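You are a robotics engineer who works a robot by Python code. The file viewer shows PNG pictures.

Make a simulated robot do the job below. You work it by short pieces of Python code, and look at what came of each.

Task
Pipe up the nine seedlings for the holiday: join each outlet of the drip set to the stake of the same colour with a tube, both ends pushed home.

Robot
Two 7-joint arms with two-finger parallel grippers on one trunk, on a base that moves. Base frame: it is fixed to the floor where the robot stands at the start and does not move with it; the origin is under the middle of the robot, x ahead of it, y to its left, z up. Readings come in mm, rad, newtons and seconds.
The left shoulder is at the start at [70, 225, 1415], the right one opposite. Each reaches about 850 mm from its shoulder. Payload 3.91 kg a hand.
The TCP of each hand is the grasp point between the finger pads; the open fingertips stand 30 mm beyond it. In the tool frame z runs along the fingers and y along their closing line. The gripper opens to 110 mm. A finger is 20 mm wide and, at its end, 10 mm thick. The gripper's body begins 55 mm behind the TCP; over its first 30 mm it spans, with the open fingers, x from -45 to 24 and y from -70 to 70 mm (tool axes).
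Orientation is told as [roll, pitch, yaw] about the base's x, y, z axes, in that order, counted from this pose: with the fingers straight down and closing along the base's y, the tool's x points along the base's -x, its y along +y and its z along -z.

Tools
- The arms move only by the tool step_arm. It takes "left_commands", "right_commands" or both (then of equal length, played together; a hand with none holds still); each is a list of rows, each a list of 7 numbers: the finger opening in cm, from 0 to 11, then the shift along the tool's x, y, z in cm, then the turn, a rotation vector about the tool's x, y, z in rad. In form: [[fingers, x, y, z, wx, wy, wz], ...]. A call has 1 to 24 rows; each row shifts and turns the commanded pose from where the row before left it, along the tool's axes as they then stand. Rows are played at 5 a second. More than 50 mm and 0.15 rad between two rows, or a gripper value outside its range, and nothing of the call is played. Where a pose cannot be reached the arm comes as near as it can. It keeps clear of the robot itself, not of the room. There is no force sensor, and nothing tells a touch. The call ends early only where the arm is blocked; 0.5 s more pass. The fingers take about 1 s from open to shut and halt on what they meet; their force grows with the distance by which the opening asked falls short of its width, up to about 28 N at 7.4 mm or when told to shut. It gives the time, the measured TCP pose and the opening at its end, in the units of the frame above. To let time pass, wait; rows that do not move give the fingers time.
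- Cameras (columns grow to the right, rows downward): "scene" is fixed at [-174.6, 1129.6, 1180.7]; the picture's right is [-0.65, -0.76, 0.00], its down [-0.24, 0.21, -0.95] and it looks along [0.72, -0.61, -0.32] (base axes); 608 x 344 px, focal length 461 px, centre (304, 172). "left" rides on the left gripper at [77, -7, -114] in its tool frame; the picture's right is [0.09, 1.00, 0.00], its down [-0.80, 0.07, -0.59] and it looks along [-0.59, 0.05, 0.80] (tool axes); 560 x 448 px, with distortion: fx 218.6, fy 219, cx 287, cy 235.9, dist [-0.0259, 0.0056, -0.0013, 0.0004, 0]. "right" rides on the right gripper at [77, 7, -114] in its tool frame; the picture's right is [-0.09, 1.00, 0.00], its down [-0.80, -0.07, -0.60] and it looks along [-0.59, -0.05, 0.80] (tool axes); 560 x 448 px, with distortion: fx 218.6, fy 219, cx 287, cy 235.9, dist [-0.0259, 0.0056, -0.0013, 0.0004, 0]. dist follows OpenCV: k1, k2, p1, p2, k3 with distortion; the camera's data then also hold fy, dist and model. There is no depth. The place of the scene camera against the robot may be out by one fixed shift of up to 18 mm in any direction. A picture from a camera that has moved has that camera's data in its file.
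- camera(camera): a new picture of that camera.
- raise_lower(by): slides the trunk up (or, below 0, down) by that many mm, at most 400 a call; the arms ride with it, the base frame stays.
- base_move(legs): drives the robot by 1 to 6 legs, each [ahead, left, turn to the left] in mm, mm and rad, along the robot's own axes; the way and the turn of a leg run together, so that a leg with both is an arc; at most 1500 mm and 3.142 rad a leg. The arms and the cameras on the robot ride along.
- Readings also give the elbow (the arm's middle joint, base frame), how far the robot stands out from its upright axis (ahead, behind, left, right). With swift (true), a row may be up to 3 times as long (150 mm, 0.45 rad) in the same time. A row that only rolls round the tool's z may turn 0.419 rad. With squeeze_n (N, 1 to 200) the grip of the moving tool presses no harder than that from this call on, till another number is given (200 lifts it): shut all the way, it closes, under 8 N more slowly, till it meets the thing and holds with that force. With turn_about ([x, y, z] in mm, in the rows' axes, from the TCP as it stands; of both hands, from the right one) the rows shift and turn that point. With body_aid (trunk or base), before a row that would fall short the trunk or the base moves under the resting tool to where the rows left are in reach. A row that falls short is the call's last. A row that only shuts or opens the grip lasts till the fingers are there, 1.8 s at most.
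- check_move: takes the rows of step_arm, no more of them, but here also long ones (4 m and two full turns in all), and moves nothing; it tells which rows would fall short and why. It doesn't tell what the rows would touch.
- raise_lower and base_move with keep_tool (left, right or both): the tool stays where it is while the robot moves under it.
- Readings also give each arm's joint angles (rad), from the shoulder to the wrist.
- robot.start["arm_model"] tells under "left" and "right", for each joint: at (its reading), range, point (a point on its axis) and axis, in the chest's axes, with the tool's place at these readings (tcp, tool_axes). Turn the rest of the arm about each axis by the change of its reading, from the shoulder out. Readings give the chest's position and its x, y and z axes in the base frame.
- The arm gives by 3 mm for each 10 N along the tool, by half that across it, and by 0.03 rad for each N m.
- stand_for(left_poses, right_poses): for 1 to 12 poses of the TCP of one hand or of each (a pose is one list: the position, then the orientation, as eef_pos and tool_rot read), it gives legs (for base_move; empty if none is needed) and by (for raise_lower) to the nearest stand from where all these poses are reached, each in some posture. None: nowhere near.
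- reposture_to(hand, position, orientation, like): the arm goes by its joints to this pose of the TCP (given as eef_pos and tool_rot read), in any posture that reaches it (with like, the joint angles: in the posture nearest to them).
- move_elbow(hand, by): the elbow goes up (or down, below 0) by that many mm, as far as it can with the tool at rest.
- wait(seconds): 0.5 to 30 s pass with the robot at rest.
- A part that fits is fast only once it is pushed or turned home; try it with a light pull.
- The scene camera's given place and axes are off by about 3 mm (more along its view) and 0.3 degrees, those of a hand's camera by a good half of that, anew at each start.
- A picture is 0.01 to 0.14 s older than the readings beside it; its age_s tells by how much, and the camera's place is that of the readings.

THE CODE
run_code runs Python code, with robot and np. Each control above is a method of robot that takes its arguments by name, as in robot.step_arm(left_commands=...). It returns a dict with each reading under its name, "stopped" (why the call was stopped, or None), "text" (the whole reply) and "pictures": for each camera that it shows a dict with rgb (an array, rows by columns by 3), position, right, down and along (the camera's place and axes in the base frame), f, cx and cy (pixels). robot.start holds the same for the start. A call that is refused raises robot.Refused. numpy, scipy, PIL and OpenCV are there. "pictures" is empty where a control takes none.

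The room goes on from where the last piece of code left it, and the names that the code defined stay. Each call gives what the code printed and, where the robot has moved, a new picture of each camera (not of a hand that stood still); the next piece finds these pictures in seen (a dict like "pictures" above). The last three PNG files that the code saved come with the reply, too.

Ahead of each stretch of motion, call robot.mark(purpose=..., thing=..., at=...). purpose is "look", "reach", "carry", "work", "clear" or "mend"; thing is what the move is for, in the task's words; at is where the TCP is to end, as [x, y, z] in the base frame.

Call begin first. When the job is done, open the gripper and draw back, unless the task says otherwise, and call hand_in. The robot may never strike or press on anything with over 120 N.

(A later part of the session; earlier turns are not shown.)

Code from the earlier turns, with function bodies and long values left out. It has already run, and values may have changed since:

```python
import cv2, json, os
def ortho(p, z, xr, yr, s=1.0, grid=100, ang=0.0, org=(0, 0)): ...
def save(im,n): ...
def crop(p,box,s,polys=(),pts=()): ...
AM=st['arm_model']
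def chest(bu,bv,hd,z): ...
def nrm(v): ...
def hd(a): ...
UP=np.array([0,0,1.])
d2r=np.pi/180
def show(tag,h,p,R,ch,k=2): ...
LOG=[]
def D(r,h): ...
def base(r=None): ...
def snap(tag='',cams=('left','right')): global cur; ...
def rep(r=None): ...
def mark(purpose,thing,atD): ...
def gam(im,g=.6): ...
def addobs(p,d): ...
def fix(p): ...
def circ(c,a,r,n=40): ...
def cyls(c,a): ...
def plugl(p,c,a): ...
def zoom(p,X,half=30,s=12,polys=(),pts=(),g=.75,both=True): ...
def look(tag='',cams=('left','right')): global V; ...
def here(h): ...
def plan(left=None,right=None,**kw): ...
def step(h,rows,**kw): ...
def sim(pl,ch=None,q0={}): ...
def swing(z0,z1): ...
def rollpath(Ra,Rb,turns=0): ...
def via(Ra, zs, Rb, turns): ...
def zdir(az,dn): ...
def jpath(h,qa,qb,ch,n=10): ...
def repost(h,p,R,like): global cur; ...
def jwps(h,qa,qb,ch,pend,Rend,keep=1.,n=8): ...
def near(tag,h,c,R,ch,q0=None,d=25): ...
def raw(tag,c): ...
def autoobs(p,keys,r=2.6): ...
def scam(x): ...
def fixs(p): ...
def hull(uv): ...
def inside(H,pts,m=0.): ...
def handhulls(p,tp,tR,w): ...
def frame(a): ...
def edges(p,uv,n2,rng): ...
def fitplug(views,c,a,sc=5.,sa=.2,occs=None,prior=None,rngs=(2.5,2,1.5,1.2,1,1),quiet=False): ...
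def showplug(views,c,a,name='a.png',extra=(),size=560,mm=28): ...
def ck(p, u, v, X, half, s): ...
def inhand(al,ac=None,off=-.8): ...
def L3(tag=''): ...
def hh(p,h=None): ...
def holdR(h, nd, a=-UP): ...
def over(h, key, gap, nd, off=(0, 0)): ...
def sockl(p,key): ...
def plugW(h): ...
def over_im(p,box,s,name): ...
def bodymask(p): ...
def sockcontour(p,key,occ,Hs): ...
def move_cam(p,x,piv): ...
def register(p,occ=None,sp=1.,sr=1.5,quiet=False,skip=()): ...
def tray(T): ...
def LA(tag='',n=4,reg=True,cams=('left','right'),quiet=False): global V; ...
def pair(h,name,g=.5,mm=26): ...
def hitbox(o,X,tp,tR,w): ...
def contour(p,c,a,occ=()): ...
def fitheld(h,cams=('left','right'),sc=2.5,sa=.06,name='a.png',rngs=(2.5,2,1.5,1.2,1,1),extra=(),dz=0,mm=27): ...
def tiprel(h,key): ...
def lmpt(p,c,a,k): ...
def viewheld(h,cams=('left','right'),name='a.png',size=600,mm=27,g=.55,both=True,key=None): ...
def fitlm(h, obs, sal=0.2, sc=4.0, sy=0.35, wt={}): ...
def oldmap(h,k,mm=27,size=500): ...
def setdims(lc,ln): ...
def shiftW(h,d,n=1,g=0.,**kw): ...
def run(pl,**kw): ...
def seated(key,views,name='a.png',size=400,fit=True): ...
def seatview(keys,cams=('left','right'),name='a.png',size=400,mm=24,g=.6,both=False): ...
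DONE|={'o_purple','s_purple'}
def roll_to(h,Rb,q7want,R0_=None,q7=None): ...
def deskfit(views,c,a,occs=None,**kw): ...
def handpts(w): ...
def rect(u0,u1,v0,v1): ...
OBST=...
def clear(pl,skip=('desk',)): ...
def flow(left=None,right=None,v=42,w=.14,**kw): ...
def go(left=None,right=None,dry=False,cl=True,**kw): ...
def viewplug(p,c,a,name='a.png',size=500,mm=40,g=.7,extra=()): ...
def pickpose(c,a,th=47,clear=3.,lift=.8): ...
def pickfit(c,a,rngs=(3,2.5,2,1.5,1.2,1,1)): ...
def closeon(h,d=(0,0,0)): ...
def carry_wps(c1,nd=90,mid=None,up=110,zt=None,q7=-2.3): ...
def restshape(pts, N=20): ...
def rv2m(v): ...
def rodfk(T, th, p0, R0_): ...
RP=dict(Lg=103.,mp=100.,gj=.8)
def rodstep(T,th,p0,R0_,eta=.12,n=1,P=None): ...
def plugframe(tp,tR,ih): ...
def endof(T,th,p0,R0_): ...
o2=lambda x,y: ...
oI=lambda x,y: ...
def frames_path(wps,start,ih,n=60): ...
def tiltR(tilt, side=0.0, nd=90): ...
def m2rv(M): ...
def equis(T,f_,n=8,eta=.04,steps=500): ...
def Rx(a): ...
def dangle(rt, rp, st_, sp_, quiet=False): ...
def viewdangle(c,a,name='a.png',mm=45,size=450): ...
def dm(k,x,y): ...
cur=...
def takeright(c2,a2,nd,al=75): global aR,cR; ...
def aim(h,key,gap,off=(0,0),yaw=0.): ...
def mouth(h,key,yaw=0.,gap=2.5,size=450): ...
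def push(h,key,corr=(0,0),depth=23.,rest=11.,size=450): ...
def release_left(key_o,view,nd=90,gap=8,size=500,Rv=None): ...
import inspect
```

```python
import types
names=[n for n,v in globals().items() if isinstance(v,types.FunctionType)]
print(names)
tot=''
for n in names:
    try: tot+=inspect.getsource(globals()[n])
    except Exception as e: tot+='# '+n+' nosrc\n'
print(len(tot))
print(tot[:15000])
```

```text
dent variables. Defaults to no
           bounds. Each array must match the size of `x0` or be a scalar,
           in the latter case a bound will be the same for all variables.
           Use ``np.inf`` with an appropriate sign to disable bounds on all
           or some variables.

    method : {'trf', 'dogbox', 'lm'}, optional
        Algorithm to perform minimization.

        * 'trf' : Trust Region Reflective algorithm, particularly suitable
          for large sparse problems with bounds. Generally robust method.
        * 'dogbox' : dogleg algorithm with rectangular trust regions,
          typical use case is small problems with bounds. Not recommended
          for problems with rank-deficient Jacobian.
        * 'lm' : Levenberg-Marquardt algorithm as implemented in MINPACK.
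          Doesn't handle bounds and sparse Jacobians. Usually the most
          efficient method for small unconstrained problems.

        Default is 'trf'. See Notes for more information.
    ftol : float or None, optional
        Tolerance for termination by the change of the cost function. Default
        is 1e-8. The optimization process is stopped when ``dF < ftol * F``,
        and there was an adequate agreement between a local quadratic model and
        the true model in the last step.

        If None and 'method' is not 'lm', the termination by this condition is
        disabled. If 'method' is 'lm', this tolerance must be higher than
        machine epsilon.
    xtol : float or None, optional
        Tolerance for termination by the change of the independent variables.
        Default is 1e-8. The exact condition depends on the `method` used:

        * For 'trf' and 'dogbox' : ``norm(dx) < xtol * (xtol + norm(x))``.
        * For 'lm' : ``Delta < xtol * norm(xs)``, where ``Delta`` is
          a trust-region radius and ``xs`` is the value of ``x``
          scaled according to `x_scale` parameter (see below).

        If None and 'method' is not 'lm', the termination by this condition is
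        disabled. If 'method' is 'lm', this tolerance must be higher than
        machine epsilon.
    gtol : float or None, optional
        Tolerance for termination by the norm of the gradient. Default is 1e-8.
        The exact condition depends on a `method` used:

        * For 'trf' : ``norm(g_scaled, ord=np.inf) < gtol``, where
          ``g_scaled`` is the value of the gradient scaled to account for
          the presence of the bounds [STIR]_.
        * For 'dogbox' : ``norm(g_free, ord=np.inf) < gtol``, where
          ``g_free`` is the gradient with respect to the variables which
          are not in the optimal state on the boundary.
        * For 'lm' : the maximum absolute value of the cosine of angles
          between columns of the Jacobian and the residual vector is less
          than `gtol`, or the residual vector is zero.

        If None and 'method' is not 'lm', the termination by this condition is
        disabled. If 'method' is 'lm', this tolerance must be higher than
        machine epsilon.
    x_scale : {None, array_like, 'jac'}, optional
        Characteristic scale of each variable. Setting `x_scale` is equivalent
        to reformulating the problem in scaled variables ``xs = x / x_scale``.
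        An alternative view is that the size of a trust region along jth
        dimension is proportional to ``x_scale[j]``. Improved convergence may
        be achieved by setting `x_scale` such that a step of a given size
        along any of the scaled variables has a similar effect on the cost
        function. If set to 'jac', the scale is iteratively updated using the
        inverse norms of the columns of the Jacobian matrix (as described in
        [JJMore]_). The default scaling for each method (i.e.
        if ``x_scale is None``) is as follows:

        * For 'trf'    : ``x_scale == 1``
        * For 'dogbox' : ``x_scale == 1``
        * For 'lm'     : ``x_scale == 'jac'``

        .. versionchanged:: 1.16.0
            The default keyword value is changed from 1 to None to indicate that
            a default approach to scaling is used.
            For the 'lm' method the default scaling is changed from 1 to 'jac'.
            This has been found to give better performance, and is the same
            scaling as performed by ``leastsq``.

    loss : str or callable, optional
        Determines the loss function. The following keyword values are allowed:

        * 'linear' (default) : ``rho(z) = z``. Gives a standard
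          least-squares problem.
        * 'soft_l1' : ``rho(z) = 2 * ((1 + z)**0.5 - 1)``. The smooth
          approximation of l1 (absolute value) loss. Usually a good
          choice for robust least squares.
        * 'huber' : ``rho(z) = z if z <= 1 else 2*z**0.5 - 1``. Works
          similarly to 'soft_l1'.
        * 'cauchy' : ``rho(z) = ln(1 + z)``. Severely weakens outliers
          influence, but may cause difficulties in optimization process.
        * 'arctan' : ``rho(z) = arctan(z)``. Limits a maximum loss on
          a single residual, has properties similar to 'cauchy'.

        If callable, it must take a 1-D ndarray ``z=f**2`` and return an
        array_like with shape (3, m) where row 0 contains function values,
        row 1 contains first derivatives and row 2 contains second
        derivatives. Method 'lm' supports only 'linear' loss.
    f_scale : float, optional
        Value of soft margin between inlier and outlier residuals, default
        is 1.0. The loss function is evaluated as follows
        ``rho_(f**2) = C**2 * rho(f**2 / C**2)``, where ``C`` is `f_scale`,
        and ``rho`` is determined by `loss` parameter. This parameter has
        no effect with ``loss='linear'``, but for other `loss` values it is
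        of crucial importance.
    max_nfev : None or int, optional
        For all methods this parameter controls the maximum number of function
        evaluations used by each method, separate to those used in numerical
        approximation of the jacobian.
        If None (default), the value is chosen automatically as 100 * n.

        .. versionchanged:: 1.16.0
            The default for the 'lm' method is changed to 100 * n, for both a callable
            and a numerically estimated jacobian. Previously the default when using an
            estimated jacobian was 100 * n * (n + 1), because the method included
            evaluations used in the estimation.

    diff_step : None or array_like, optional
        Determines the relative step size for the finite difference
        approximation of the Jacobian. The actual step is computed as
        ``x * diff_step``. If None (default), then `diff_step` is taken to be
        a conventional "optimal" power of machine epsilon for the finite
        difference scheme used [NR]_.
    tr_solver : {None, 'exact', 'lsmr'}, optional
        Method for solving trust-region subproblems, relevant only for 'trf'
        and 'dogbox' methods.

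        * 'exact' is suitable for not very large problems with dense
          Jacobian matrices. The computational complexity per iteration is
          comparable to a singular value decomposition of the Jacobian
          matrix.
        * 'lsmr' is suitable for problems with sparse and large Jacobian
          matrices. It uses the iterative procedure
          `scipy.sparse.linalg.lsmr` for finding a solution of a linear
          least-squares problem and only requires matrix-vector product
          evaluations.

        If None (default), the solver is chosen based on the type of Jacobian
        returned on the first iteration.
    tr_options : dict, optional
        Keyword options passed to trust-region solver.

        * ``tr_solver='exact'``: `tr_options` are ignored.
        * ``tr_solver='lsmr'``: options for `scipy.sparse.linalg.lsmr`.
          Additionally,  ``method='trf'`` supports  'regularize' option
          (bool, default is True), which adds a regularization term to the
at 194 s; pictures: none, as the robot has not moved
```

```python
mine=[n for n,v in globals().items() if isinstance(v,types.FunctionType) and v.__globals__ is globals()]
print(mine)
SRC={}
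for n in mine:
    try: SRC[n]=inspect.getsource(globals()[n])
    except Exception as e: SRC[n]='# '+n+' nosrc\n'
tot=''.join(SRC.values()); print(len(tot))
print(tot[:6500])
```

```text
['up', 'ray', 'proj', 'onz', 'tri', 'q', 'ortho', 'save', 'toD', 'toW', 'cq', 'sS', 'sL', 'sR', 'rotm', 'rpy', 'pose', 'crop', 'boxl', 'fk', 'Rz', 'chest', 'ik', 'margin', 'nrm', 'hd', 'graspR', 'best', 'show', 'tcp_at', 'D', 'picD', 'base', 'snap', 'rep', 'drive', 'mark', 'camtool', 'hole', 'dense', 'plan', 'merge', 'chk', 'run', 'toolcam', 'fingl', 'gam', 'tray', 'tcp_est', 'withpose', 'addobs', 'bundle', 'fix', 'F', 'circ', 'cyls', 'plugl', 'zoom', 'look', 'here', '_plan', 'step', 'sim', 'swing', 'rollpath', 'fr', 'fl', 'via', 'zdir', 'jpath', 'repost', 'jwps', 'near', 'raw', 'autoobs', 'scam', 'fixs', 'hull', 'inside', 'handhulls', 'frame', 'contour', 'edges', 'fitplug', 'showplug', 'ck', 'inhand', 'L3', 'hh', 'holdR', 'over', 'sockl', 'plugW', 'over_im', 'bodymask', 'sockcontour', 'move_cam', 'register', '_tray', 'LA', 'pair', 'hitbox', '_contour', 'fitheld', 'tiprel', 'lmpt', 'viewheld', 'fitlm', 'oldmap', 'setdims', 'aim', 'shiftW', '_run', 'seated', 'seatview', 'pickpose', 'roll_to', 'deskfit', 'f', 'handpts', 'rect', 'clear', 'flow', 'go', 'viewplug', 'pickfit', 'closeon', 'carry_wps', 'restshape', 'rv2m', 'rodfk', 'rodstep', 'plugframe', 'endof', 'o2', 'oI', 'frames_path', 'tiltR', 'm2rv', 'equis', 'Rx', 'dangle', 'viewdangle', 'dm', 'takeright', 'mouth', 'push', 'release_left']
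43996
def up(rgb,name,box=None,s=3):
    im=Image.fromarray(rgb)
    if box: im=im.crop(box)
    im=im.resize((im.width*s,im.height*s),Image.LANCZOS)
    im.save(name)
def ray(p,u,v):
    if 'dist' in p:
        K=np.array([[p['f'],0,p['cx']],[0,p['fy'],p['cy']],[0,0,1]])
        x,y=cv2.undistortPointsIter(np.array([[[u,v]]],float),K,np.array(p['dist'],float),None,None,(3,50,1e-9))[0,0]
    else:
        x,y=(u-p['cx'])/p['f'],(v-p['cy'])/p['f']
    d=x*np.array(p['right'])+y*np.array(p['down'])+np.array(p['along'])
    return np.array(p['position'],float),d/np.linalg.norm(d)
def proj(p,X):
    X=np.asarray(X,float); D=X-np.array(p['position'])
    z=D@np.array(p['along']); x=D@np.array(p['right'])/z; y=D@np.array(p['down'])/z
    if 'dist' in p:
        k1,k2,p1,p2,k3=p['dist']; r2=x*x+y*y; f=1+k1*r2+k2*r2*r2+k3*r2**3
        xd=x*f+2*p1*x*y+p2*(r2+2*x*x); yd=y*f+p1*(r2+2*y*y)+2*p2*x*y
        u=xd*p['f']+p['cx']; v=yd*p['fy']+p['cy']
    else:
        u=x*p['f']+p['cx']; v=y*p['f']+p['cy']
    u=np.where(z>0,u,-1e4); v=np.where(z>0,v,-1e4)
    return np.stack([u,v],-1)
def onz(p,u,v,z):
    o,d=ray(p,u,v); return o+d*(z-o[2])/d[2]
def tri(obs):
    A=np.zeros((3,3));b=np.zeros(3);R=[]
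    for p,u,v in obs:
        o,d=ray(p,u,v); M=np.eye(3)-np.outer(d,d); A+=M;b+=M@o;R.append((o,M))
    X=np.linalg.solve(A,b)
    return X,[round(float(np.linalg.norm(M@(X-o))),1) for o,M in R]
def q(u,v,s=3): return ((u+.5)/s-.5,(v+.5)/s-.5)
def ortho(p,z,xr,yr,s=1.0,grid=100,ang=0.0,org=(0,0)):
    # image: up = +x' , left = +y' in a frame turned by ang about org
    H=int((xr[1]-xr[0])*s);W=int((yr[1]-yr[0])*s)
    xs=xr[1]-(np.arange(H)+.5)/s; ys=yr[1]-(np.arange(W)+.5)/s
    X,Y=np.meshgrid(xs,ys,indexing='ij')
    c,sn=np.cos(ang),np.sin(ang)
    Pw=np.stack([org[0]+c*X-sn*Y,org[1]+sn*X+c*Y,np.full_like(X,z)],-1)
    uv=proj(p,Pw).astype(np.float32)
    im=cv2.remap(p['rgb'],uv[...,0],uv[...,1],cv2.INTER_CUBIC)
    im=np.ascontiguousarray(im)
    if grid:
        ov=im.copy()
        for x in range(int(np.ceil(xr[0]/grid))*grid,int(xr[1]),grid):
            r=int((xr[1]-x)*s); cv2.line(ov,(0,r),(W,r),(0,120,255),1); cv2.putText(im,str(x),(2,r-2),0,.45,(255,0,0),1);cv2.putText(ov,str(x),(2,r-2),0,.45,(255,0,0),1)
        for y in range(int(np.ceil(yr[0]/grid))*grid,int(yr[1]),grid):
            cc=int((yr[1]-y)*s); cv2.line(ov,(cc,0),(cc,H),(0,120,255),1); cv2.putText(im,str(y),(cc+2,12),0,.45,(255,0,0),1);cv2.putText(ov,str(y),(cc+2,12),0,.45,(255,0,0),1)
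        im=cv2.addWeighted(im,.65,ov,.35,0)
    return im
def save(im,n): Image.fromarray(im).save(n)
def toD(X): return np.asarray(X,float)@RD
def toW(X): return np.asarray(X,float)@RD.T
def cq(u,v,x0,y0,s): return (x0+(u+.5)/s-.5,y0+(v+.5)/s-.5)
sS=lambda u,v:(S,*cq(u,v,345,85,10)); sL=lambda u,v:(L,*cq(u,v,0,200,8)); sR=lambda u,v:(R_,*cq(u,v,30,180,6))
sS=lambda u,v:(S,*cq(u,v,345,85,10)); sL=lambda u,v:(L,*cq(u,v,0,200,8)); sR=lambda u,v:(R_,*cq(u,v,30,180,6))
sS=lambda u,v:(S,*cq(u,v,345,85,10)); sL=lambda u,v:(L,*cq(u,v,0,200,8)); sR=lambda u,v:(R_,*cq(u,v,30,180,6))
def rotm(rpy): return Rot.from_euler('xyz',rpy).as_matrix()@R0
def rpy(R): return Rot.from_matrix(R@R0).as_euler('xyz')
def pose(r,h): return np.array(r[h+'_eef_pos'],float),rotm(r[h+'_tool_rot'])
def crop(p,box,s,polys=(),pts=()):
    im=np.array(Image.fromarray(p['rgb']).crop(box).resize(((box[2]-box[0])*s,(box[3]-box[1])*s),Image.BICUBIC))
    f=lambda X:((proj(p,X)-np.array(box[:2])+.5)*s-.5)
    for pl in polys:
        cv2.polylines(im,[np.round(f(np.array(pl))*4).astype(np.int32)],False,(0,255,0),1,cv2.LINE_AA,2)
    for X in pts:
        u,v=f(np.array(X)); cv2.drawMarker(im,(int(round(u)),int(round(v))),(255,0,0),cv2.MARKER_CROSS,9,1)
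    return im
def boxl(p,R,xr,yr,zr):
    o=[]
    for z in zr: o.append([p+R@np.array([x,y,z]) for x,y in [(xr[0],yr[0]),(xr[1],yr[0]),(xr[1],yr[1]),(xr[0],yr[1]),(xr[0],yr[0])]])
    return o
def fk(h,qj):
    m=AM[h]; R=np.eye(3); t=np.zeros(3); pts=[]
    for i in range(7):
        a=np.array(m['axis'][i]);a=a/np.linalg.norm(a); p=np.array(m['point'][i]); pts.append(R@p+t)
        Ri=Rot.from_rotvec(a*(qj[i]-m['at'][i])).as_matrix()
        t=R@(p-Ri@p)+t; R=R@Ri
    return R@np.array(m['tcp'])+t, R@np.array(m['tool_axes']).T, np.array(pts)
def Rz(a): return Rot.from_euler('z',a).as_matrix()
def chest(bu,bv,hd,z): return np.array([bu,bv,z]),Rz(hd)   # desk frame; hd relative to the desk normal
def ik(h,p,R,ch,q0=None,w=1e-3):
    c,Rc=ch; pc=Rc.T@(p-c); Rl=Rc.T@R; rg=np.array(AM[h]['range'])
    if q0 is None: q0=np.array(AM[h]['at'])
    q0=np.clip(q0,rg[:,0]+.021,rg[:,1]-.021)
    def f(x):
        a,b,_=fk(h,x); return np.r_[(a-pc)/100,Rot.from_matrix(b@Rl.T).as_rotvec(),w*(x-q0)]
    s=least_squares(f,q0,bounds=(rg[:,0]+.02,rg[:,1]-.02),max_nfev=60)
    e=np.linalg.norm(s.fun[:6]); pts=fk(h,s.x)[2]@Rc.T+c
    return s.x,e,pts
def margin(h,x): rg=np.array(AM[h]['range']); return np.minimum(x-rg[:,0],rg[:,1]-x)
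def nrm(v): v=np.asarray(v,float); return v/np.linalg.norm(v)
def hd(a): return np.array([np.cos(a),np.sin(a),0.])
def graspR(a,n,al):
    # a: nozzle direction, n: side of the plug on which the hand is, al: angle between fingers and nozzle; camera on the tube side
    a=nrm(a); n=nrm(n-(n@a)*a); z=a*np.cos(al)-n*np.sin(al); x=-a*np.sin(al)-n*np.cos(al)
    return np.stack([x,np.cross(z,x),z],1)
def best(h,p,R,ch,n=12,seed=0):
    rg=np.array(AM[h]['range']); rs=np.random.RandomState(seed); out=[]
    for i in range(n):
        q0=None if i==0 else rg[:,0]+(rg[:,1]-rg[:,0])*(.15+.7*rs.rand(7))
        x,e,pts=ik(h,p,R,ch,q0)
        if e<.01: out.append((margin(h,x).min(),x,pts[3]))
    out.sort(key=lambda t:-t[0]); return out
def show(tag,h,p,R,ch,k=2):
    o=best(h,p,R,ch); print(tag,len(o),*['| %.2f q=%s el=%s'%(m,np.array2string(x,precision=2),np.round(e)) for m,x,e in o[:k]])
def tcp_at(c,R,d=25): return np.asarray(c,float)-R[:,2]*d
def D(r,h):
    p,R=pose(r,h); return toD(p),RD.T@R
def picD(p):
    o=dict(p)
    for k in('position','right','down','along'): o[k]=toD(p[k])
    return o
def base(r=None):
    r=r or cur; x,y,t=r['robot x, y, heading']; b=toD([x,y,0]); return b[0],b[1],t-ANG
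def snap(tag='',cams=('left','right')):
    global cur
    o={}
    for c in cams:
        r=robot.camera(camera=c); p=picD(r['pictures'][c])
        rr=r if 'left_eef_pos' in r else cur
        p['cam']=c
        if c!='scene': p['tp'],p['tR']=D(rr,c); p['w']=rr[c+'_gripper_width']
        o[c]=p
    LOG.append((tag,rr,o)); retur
at 194 s; pictures: none, as the robot has not moved
```

```python
tp,tR=here('right'); mark('clear','plug in the white outlet',tp-tR[:,2]*55+[0,0,15]); step('right',[[2.4,0,0,0,0,0,0]])
LA('rel',n=3,quiet=True); seatview(['o_white','s_white'],both=True); rep(); print(RP, DONE)
```

```text
left [ 600.7 -453.1  930.1] z [ 0.01 -0.83 -0.56] w 29.7 q [1.426, 0.925, -2.11, 1.656, -0.045, 0.3, -1.991] el [ 474.9  -39.  1259.2]
right [ 468.4 -573.7  814.4] z [ 0.97 -0.04 -0.22] w 23.5 q [-0.002, 0.457, -1.094, 1.506, 0.691, 0.002, -2.674] el [  10.6 -710.1 1019.9]
base [60.963, -365.808, -0.381] chest z 1296.7 stopped None t 195.0
{'Lg': 115, 'mp': 100, 'gj': 3} {'s_white', 's_purple', 'o_purple'}
at 195 s; pictures: scene, right, a.png
```

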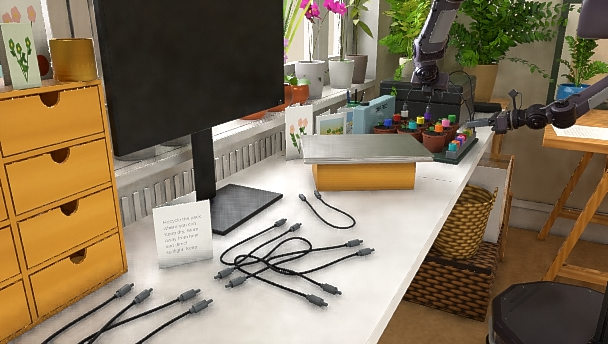

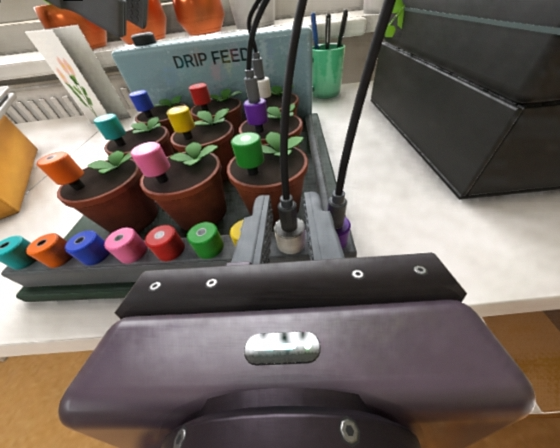

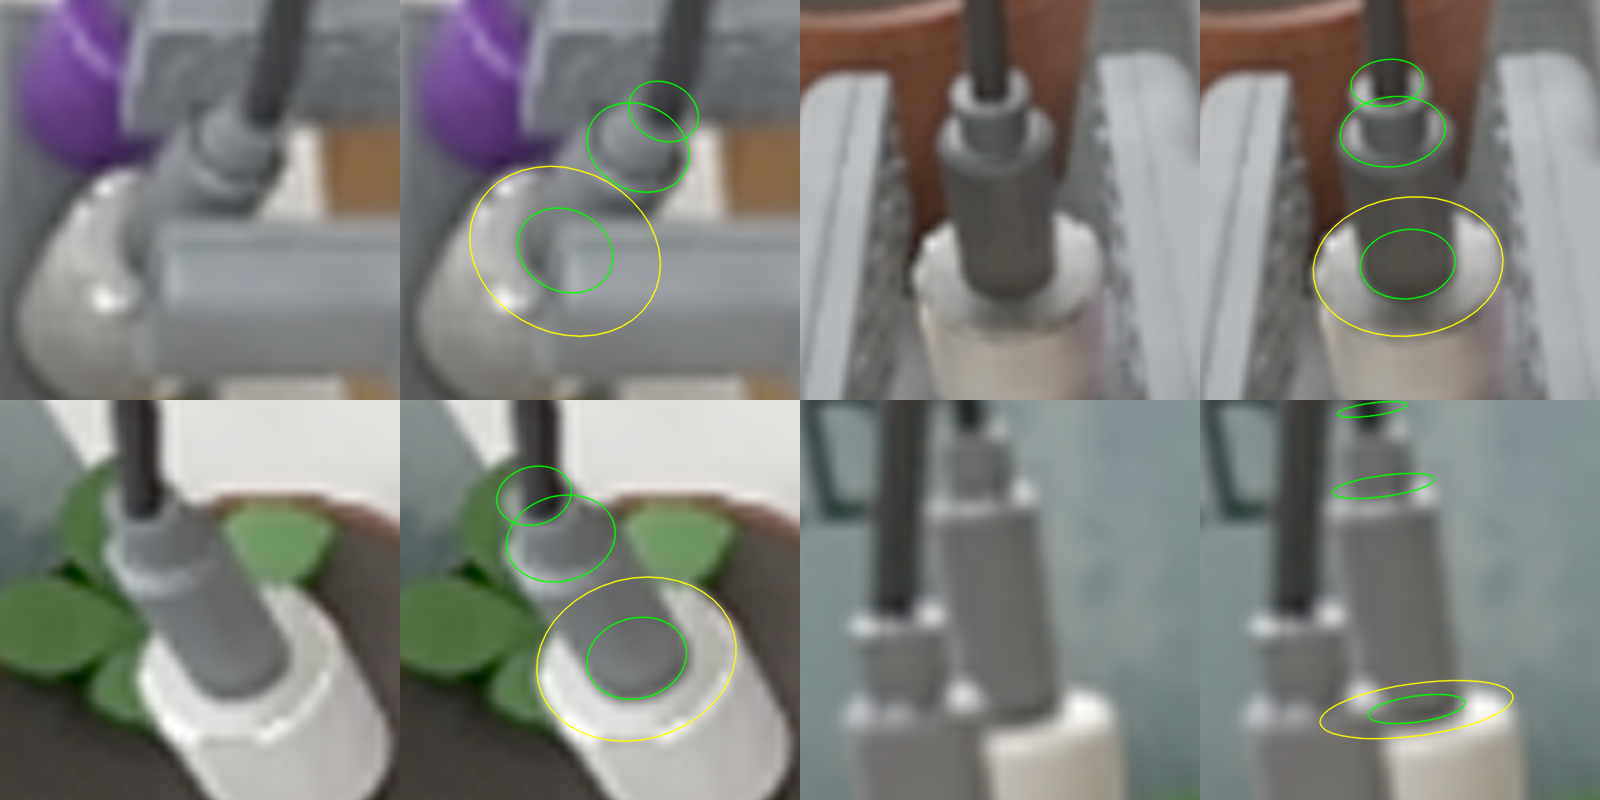

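```python
DONE.add('o_white')
def scn(n=8):
    acc=[snap('sc',('scene',))['scene']['rgb'].astype(np.float32) for i in range(n)]
    return fixs(dict(rgb=np.clip(np.mean(acc,0)+.5,0,255).astype(np.uint8)))
Sx=scn(); pp=dict(Sx,rgb=gam(Sx['rgb'],.6))
save(crop(pp,(200,180,390,320),8),'a.png'); save(crop(pp,(30,270,230,344),8),'b.png')
save(ortho(pp,740,(430,930),(60,900),1.8,100),'c.png')
for h in AM: print(h,np.round(AM[h]['range'],2).tolist())
print(OBST)
```

```text
left [[-1.15, 2.97], [-0.4, 2.57], [-2.57, 2.57], [0.03, 2.51], [-1.47, 1.47], [-2.01, 2.01], [-3.0, 3.0]]
right [[-1.15, 2.97], [-0.4, 2.57], [-2.57, 2.57], [0.03, 2.51], [-1.47, 1.47], [-2.01, 2.01], [-3.0, 3.0]]
{'books': ([(489, -31), (611, -223), (871, -68), (749, 124)], 800, 857), 'pots': ([(530, -600), (790, -600), (790, -335), (530, -335)], 735, 848), 'tank': ([(782, -626), (794, -325), (850, -327), (838, -628)], 735, 878), 'printer': ([(558, -1130), (950, -1130), (950, -775), (558, -775)], 735, 915), 'monitor': ([(865, 10), (930, 10), (930, 620), (865, 620)], 880, 1330), 'mfoot': ([(825, 160), (990, 160), (990, 410), (825, 410)], 735, 752), 'card': ([(784, 498), (852, 570), (900, 540), (860, 480)], 735, 865), 'drawers': ([(892, 607), (1130, 607), (1130, 1000), (892, 1000)], 735, 1065), 'sill': ([(985, -1300), (1300, -1300), (1300, 1300), (985, 1300)], 735, 1600), 'desk': ([(434, -1400), (1100, -1400), (1100, 1400), (434, 1400)], 700, 735)}
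at 195 s; pictures: a.png, b.png, c.png
```

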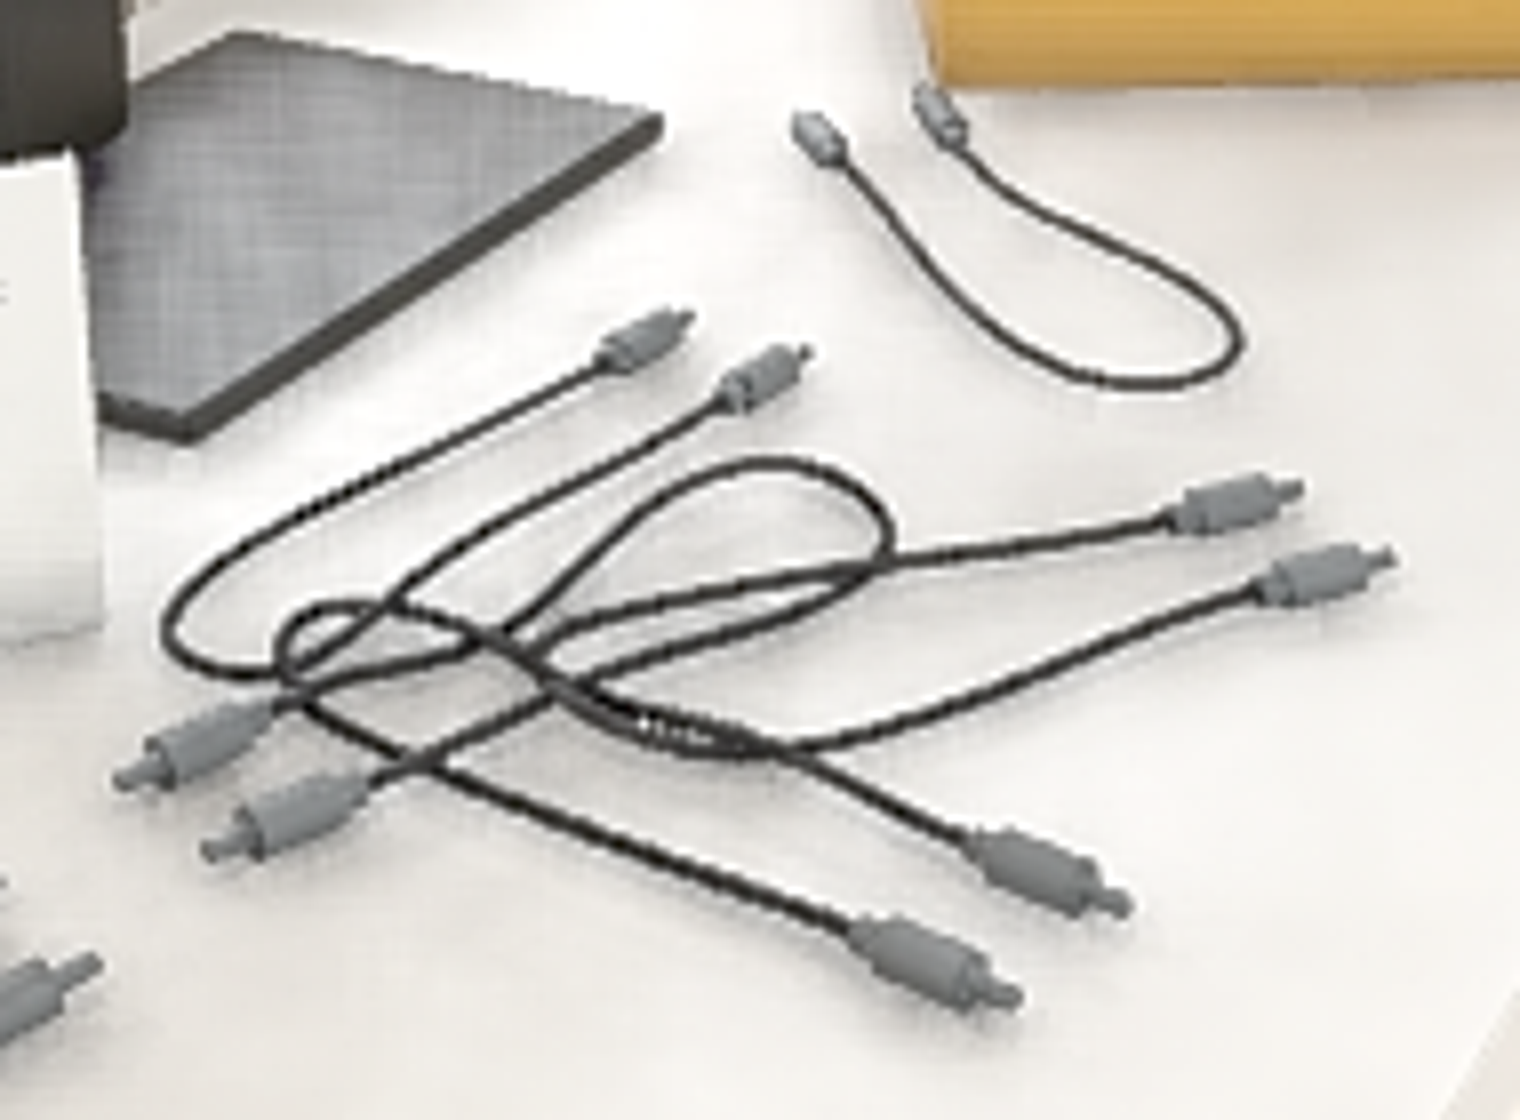

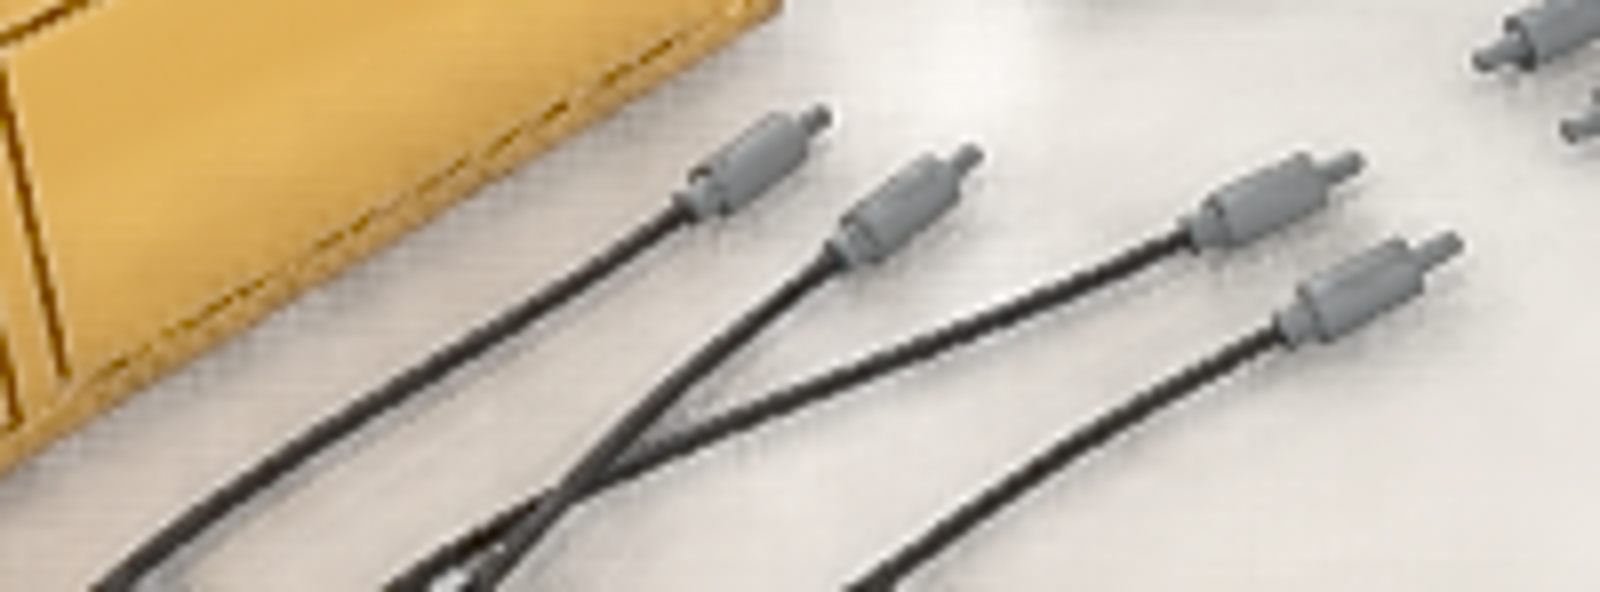

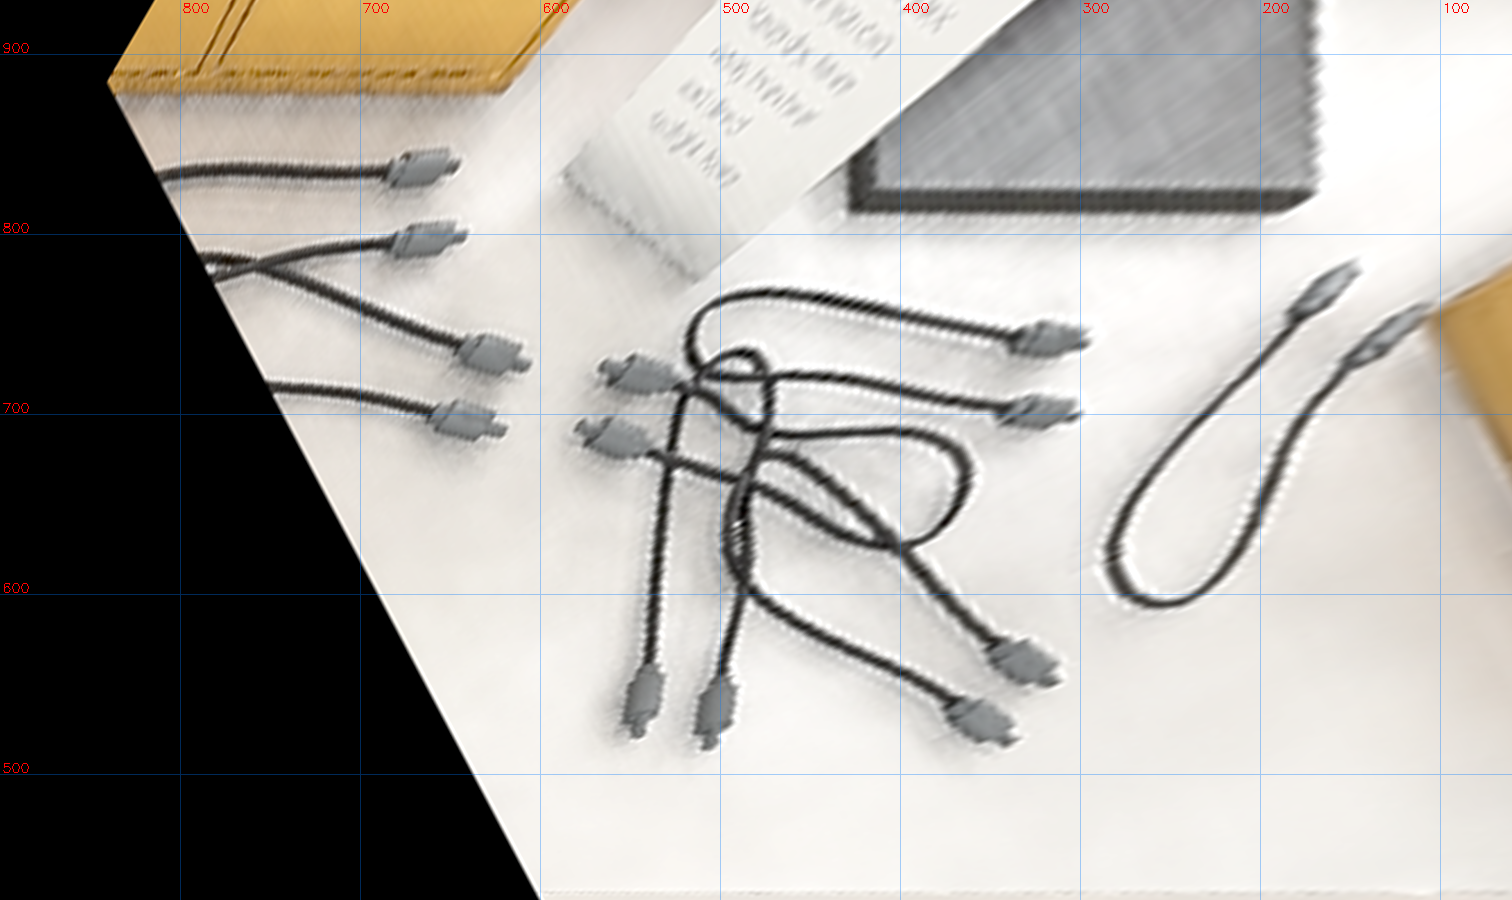

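```python
Sx_=Sx
PB={'B':((741,135),-36,52),'C':((527,357),-122,72),'D':((540,542),172,72),'E':((720,545),72,72),'F':((700,322),-95,72),'G':((693,640),-106,72),'H':((795,662),-87,72)}
def pk(n,al=None):
    (u,v),az,a_=PB[n]; return pickpose(np.array([u,v,742.]),nrm(hd(az*d2r)+UP*.07),al or a_)
qR=np.array(cur['right_joint angles'])
p,R,ih=pk('B')
for b in [(100,400),(150,400),(150,500),(150,600),(100,550)]:
  for z in (1220,1300):
    show('B %s %d'%(b,z),'right',p,R,chest(*b,0,z),k=2)
```

```text
B (100, 400) 1220 10 | 0.89 q=[ 0.7   0.54 -1.    1.23 -0.46 -1.12  1.89] el=[ 347.   34. 1024.] | 0.85 q=[ 0.82  0.56 -1.17  1.2  -0.62 -1.06  2.13] el=[ 366.   30. 1046.]
B (100, 400) 1300 7 | 0.82 q=[ 0.73  0.42 -1.21  0.93 -0.28 -0.93  1.88] el=[ 360.   67. 1096.] | 0.82 q=[ 0.72  0.42 -1.18  0.94 -0.26 -0.94  1.85] el=[ 358.   67. 1094.]
B (150, 400) 1220 10 | 0.80 q=[ 0.29  0.41 -0.65  1.45  0.4  -1.21  0.88] el=[311.  65. 956.] | 0.79 q=[ 0.52  0.62 -0.91  1.46 -0.36 -1.22  1.8 ] el=[ 354.   11. 1007.]
B (150, 400) 1300 9 | 0.96 q=[ 0.68  0.56 -1.28  1.19 -0.31 -1.02  2.02] el=[ 388.   29. 1099.] | 0.96 q=[ 0.65  0.56 -1.23  1.19 -0.27 -1.03  1.96] el=[ 382.   30. 1094.]
B (150, 500) 1220 8 | 0.96 q=[ 0.41  0.76 -0.73  1.45 -0.39 -1.05  1.7 ] el=[ 321.   75. 1019.] | 0.93 q=[ 0.33  0.71 -0.61  1.46 -0.29 -1.08  1.53] el=[ 309.   86. 1002.]
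B (150, 500) 1300 9 | 1.09 q=[ 0.5   0.69 -0.99  1.19 -0.2  -0.88  1.71] el=[ 343.   95. 1093.] | 1.08 q=[ 0.48  0.68 -0.95  1.19 -0.18 -0.89  1.66] el=[ 339.   97. 1088.]
B (150, 600) 1220 9 | 1.09 q=[ 0.28  0.79 -0.45  1.34 -0.38 -0.89  1.47] el=[ 294.  164. 1017.] | 0.98 q=[ 0.52  0.95 -0.86  1.33 -0.49 -0.79  1.85] el=[ 321.  137. 1065.]
B (150, 600) 1300 9 | 1.03 q=[ 0.46  0.77 -0.85  1.07 -0.24 -0.69  1.61] el=[ 329.  174. 1103.] | 1.03 q=[ 0.55  0.81 -1.02  1.06 -0.27 -0.66  1.76] el=[ 340.  167. 1118.]
B (100, 550) 1220 9 | 1.09 q=[ 0.53  0.69 -0.68  1.19 -0.38 -0.92  1.55] el=[ 300.  140. 1021.] | 1.04 q=[ 0.57  0.72 -0.76  1.18 -0.42 -0.9   1.64] el=[ 306.  134. 1031.]
B (100, 550) 1300 9 | 0.84 q=[ 0.58  0.57 -0.85  0.88 -0.2  -0.73  1.5 ] el=[ 320.  172. 1090.] | 0.83 q=[ 0.73  0.63 -1.16  0.87 -0.31 -0.67  1.82] el=[ 341.  160. 1117.]
at 195 s; pictures: none, as the robot has not moved
```

```python
for i,(t,r,o) in enumerate(LOG):
    if t=='sc': continue
    try:
        pl_,Rl=D(r,'left'); pr,Rr_=D(r,'right')
        print(i,t,list(o),'t%.0f'%r['clock'],'L',np.round(pl_),np.round(Rl[:,2],2).tolist(),'R',np.round(pr),np.round(Rr_[:,2],2).tolist(),'q7 %.1f %.1f'%(r['left_joint angles'][6],r['right_joint angles'][6]),np.round(base(r)[:2]))
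    except Exception as e: print(i,t,e)
```

```text
0 survey1 ['left', 'right'] t3 L [ 525. -141. 1047.] [-0.0, 0.0, -1.0] R [ 480. -516. 1052.] [-0.0, 0.0, -1.0] q7 2.1 0.5 [  61. -366.]
1 preI_hi ['left', 'right'] t7 L [ 524. -138. 1048.] [-0.0, 0.0, -1.0] R [ 475. -955.  922.] [0.11, -0.1, -0.99] q7 2.1 0.6 [  61. -366.]
2 preI_lo ['left', 'right'] t9 L [ 524. -139.  954.] [-0.0, 0.0, -1.0] R [ 474. -955.  829.] [0.11, -0.1, -0.99] q7 2.1 0.6 [  61. -366.]
3 atI ['left', 'right'] t11 L [ 523. -137.  953.] [-0.0, 0.0, -1.0] R [ 487. -963.  766.] [0.05, -0.06, -1.0] q7 2.1 0.9 [  61. -366.]
4 gripI ['left', 'right'] t12 L [ 523. -137.  953.] [-0.0, 0.0, -1.0] R [ 480. -963.  765.] [0.03, -0.06, -1.0] q7 2.1 0.9 [  61. -366.]
5 liftI ['left', 'right', 'scene'] t14 L [ 524. -140. 1063.] [-0.01, 0.0, -1.0] R [ 486. -963.  869.] [0.04, -0.06, -1.0] q7 2.1 0.9 [  61. -366.]
6 liftI2 ['left', 'right', 'scene'] t14 L [ 524. -140. 1063.] [-0.01, 0.0, -1.0] R [ 486. -963.  869.] [0.04, -0.06, -1.0] q7 2.1 0.9 [  61. -366.]
7 holdI0 ['left', 'right', 'scene'] t23 L [ 536. -241. 1048.] [-0.01, -0.3, -0.95] R [ 468. -878. 1041.] [0.26, 0.0, -0.97] q7 0.5 1.4 [  61. -366.]
8 holdI1 ['left', 'right', 'scene'] t33 L [ 561. -430. 1020.] [0.01, -0.77, -0.64] R [ 469. -691. 1179.] [0.96, 0.26, -0.05] q7 -2.4 -2.2 [  61. -366.]
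9 holdI2 ['left', 'right', 'scene'] t42 L [ 661. -442. 1018.] [-0.26, -0.72, -0.64] R [ 533. -600. 1105.] [0.53, 0.85, -0.06] q7 -2.6 -2.1 [  61. -366.]
10 holdI3 ['left', 'right', 'scene'] t42 L [ 661. -442. 1018.] [-0.26, -0.72, -0.64] R [ 533. -600. 1105.] [0.53, 0.85, -0.06] q7 -2.6 -2.1 [  61. -366.]
11 preg2 ['left', 'right', 'scene'] t44 L [ 629. -566.  946.] [-0.32, -0.73, -0.6] R [ 532. -601. 1105.] [0.53, 0.84, -0.06] q7 -2.3 -2.1 [  61. -366.]
12 preg2b ['left', 'right', 'scene'] t44 L [ 629. -566.  946.] [-0.32, -0.73, -0.6] R [ 532. -601. 1105.] [0.53, 0.84, -0.06] q7 -2.3 -2.1 [  61. -366.]
13 preg2b ['left', 'right', 'scene'] t44 L [ 629. -566.  946.] [-0.32, -0.73, -0.6] R [ 532. -601. 1105.] [0.53, 0.84, -0.06] q7 -2.3 -2.1 [  61. -366.]
14 preg2b ['left', 'right', 'scene'] t44 L [ 629. -566.  946.] [-0.32, -0.73, -0.6] R [ 532. -601. 1105.] [0.53, 0.84, -0.06] q7 -2.3 -2.1 [  61. -366.]
15 atg2 ['left', 'right', 'scene'] t60 L [ 611. -595.  913.] [-0.32, -0.75, -0.58] R [ 532. -601. 1105.] [0.53, 0.85, -0.06] q7 -2.3 -2.1 [  61. -366.]
16 over1 ['left', 'right', 'scene'] t68 L [ 636. -533.  890.] [0.0, -0.77, -0.64] R [ 475. -632.  862.] [0.57, 0.82, -0.05] q7 -2.4 -2.4 [  61. -366.]
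17 over1a ['left', 'right'] t68 L [ 636. -533.  890.] [0.0, -0.77, -0.64] R [ 475. -632.  862.] [0.57, 0.82, -0.05] q7 -2.4 -2.4 [  61. -366.]
18 mouth1 ['left', 'right'] t69 L [ 635. -531.  883.] [0.01, -0.8, -0.6] R [ 475. -631.  862.] [0.57, 0.82, -0.05] q7 -2.4 -2.4 [  61. -366.]
19 push1 ['left', 'right'] t70 L [ 634. -531.  874.] [0.01, -0.81, -0.59] R [ 475. -630.  864.] [0.57, 0.82, -0.05] q7 -2.4 -2.4 [  61. -366.]
20 push2 ['left', 'right'] t71 L [ 634. -531.  869.] [0.01, -0.81, -0.59] R [ 475. -631.  864.] [0.57, 0.82, -0.05] q7 -2.5 -2.4 [  61. -366.]
21 push3 ['left', 'right'] t71 L [ 634. -531.  869.] [0.01, -0.81, -0.59] R [ 472. -631.  863.] [0.57, 0.82, -0.05] q7 -2.5 -2.4 [  61. -366.]
22 pull1 ['left', 'right'] t73 L [ 634. -532.  876.] [0.01, -0.8, -0.6] R [ 474. -631.  863.] [0.57, 0.82, -0.05] q7 -2.4 -2.4 [  61. -366.]
23 push4 ['left', 'right'] t74 L [ 636. -531.  868.] [0.01, -0.81, -0.59] R [ 474. -629.  863.] [0.57, 0.82, -0.05] q7 -2.5 -2.4 [  61. -366.]
24 pull2 ['left', 'right'] t74 L [ 636. -531.  868.] [0.01, -0.81, -0.59] R [ 475. -630.  862.] [0.57, 0.82, -0.05] q7 -2.5 -2.4 [  61. -366.]
25 open1 ['left', 'right'] t76 L [ 635. -531.  861.] [0.01, -0.8, -0.6] R [ 475. -630.  862.] [0.57, 0.82, -0.05] q7 -2.5 -2.4 [  61. -366.]
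26 open1b ['left', 'right'] t76 L [ 635. -531.  861.] [0.01, -0.8, -0.6] R [ 475. -630.  862.] [0.57, 0.82, -0.05] q7 -2.5 -2.4 [  61. -366.]
27 over2 ['left', 'right'] t78 L [ 593. -475.  934.] [0.01, -0.8, -0.6] R [ 475. -628.  822.] [0.57, 0.82, 0.09] q7 -2.3 -2.5 [  61. -366.]
28 mouth2 ['left', 'right'] t79 L [ 594. -475.  934.] [0.01, -0.8, -0.6] R [ 476. -628.  815.] [0.57, 0.82, 0.09] q7 -2.3 -2.5 [  61. -366.]
29 push5 ['left', 'right'] t80 L [ 589. -476.  935.] [0.01, -0.8, -0.6] R [ 474. -629.  804.] [0.56, 0.82, 0.11] q7 -2.3 -2.5 [  61. -366.]
30 ease5 ['left', 'right'] t81 L [ 592. -476.  934.] [0.01, -0.8, -0.6] R [ 473. -628.  804.] [0.57, 0.82, 0.08] q7 -2.3 -2.5 [  61. -366.]
31 open5 ['left', 'right'] t82 L [ 592. -476.  934.] [0.01, -0.8, -0.6] R [ 474. -628.  803.] [0.57, 0.82, 0.08] q7 -2.3 -2.5 [  61. -366.]
32 preA ['left', 'right'] t88 L [620. 123. 825.] [0.64, 0.03, -0.77] R [ 422. -519.  931.] [0.94, 0.26, -0.2] q7 1.9 -2.8 [  61. -366.]
33 atA ['left', 'right'] t89 L [623. 128. 764.] [0.68, -0.01, -0.73] R [ 421. -519.  931.] [0.94, 0.26, -0.2] q7 2.0 -2.8 [  61. -366.]
34 gripA ['left', 'right'] t90 L [623. 128. 764.] [0.68, -0.01, -0.73] R [ 421. -519.  931.] [0.94, 0.26, -0.2] q7 2.0 -2.8 [  61. -366.]
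35 holdA ['left', 'right', 'scene'] t99 L [ 580. -415. 1128.] [0.0, -0.8, -0.6] R [ 421. -520.  930.] [0.94, 0.26, -0.21] q7 -1.5 -2.8 [  61. -366.]
36 holdA2 ['left', 'right', 'scene'] t107 L [ 594. -398. 1241.] [0.18, -0.79, -0.58] R [ 421. -520.  930.] [0.94, 0.26, -0.21] q7 -2.6 -2.8 [  61. -366.]
37 holdA3 ['left', 'right', 'scene'] t107 L [ 594. -398. 1241.] [0.18, -0.79, -0.58] R [ 421. -520.  930.] [0.94, 0.26, -0.21] q7 -2.6 -2.8 [  61. -366.]
38 holdA4 ['left', 'right', 'scene'] t121 L [ 595. -399. 1315.] [0.18, -0.79, -0.58] R [ 422. -520. 1006.] [0.94, 0.26, -0.2] q7 -2.6 -2.8 [  61. -366.]
39 holdA5 ['left', 'right', 'scene'] t121 L [ 595. -399. 1315.] [0.18, -0.79, -0.58] R [ 422. -520. 1006.] [0.94, 0.26, -0.2] q7 -2.6 -2.8 [  61. -366.]
40 holdA6 ['left', 'right', 'scene'] t141 L [ 602. -386. 1299.] [0.59, -0.81, 0.04] R [ 422. -519. 1006.] [0.94, 0.26, -0.2] q7 -3.0 -2.8 [  61. -366.]
41 holdA7 ['left', 'right', 'scene'] t147 L [ 592. -424. 1158.] [0.35, -0.84, -0.43] R [ 422. -520.  930.] [0.94, 0.26, -0.2] q7 -2.1 -2.8 [  61. -366.]
42 holdA8 ['left', 'right', 'scene'] t154 L [ 632. -416. 1187.] [0.56, -0.83, -0.05] R [ 423. -519.  931.] [0.94, 0.26, -0.2] q7 -3.0 -2.8 [  61. -366.]
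43 holdA9 ['left', 'right', 'scene'] t154 L [ 632. -416. 1187.] [0.56, -0.83, -0.05] R [ 423. -519.  931.] [0.94, 0.26, -0.2] q7 -3.0 -2.8 [  61. -366.]
44 holdA10 ['left', 'right', 'scene'] t168 L [ 645. -469. 1183.] [0.6, -0.77, 0.23] R [ 423. -520.  931.] [0.94, 0.26, -0.2] q7 -3.0 -2.8 [  61. -366.]
45 holdA11 ['left', 'right', 'scene'] t168 L [ 645. -469. 1183.] [0.6, -0.77, 0.23] R [ 423. -520.  931.] [0.94, 0.26, -0.2] q7 -3.0 -2.8 [  61. -366.]
46 pregA ['left', 'right', 'scene'] t177 L [ 651. -405. 1181.] [0.37, -0.9, 0.24] R [ 488. -471.  969.] [0.9, 0.43, -0.06] q7 -2.9 -2.4 [  61. -366.]
47 atg ['left', 'right', 'scene'] t179 L [ 650. -405. 1182.] [0.38, -0.9, 0.24] R [ 534. -457.  962.] [0.9, 0.44, -0.04] q7 -2.9 -2.4 [  61. -366.]
48 overA ['left', 'right'] t185 L [ 723. -529.  890.] [-0.0, -0.79, -0.61] R [ 468. -575.  866.] [0.96, -0.04, -0.27] q7 -1.8 -2.7 [  61. -366.]
49 mouth ['left', 'right'] t186 L [ 715. -530.  880.] [0.18, -0.81, -0.56] R [ 468. -575.  866.] [0.96, -0.04, -0.27] q7 -1.8 -2.7 [  61. -366.]
50 pushed ['left', 'right'] t188 L [ 717. -530.  866.] [0.18, -0.81, -0.56] R [ 468. -575.  865.] [0.96, -0.04, -0.27] q7 -1.8 -2.7 [  61. -366.]
51 over_o ['left', 'right'] t192 L [ 601. -453.  930.] [0.0, -0.83, -0.56] R [ 469. -573.  832.] [0.98, -0.04, -0.22] q7 -2.0 -2.7 [  61. -366.]
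52 pushed ['left', 'right'] t194 L [ 601. -453.  930.] [0.0, -0.83, -0.56] R [ 471. -573.  815.] [0.98, -0.04, -0.22] q7 -2.0 -2.7 [  61. -366.]
53 rel ['left', 'right'] t195 L [ 601. -453.  930.] [0.01, -0.83, -0.56] R [ 468. -574.  814.] [0.97, -0.04, -0.22] q7 -2.0 -2.7 [  61. -366.]
at 195 s; pictures: none, as the robot has not moved
```

```python
rows=[]
for i in (8,10,11):
    o=LOG[i][2]; rows.append(np.hstack([o['left']['rgb'],o['right']['rgb'],cv2.resize(o['scene']['rgb'][:224,330:],(556,448),interpolation=cv2.INTER_CUBIC)]))
save(gam(np.vstack(rows),.8),'a.png')
```

```text
at 195 s; pictures: a.png
```

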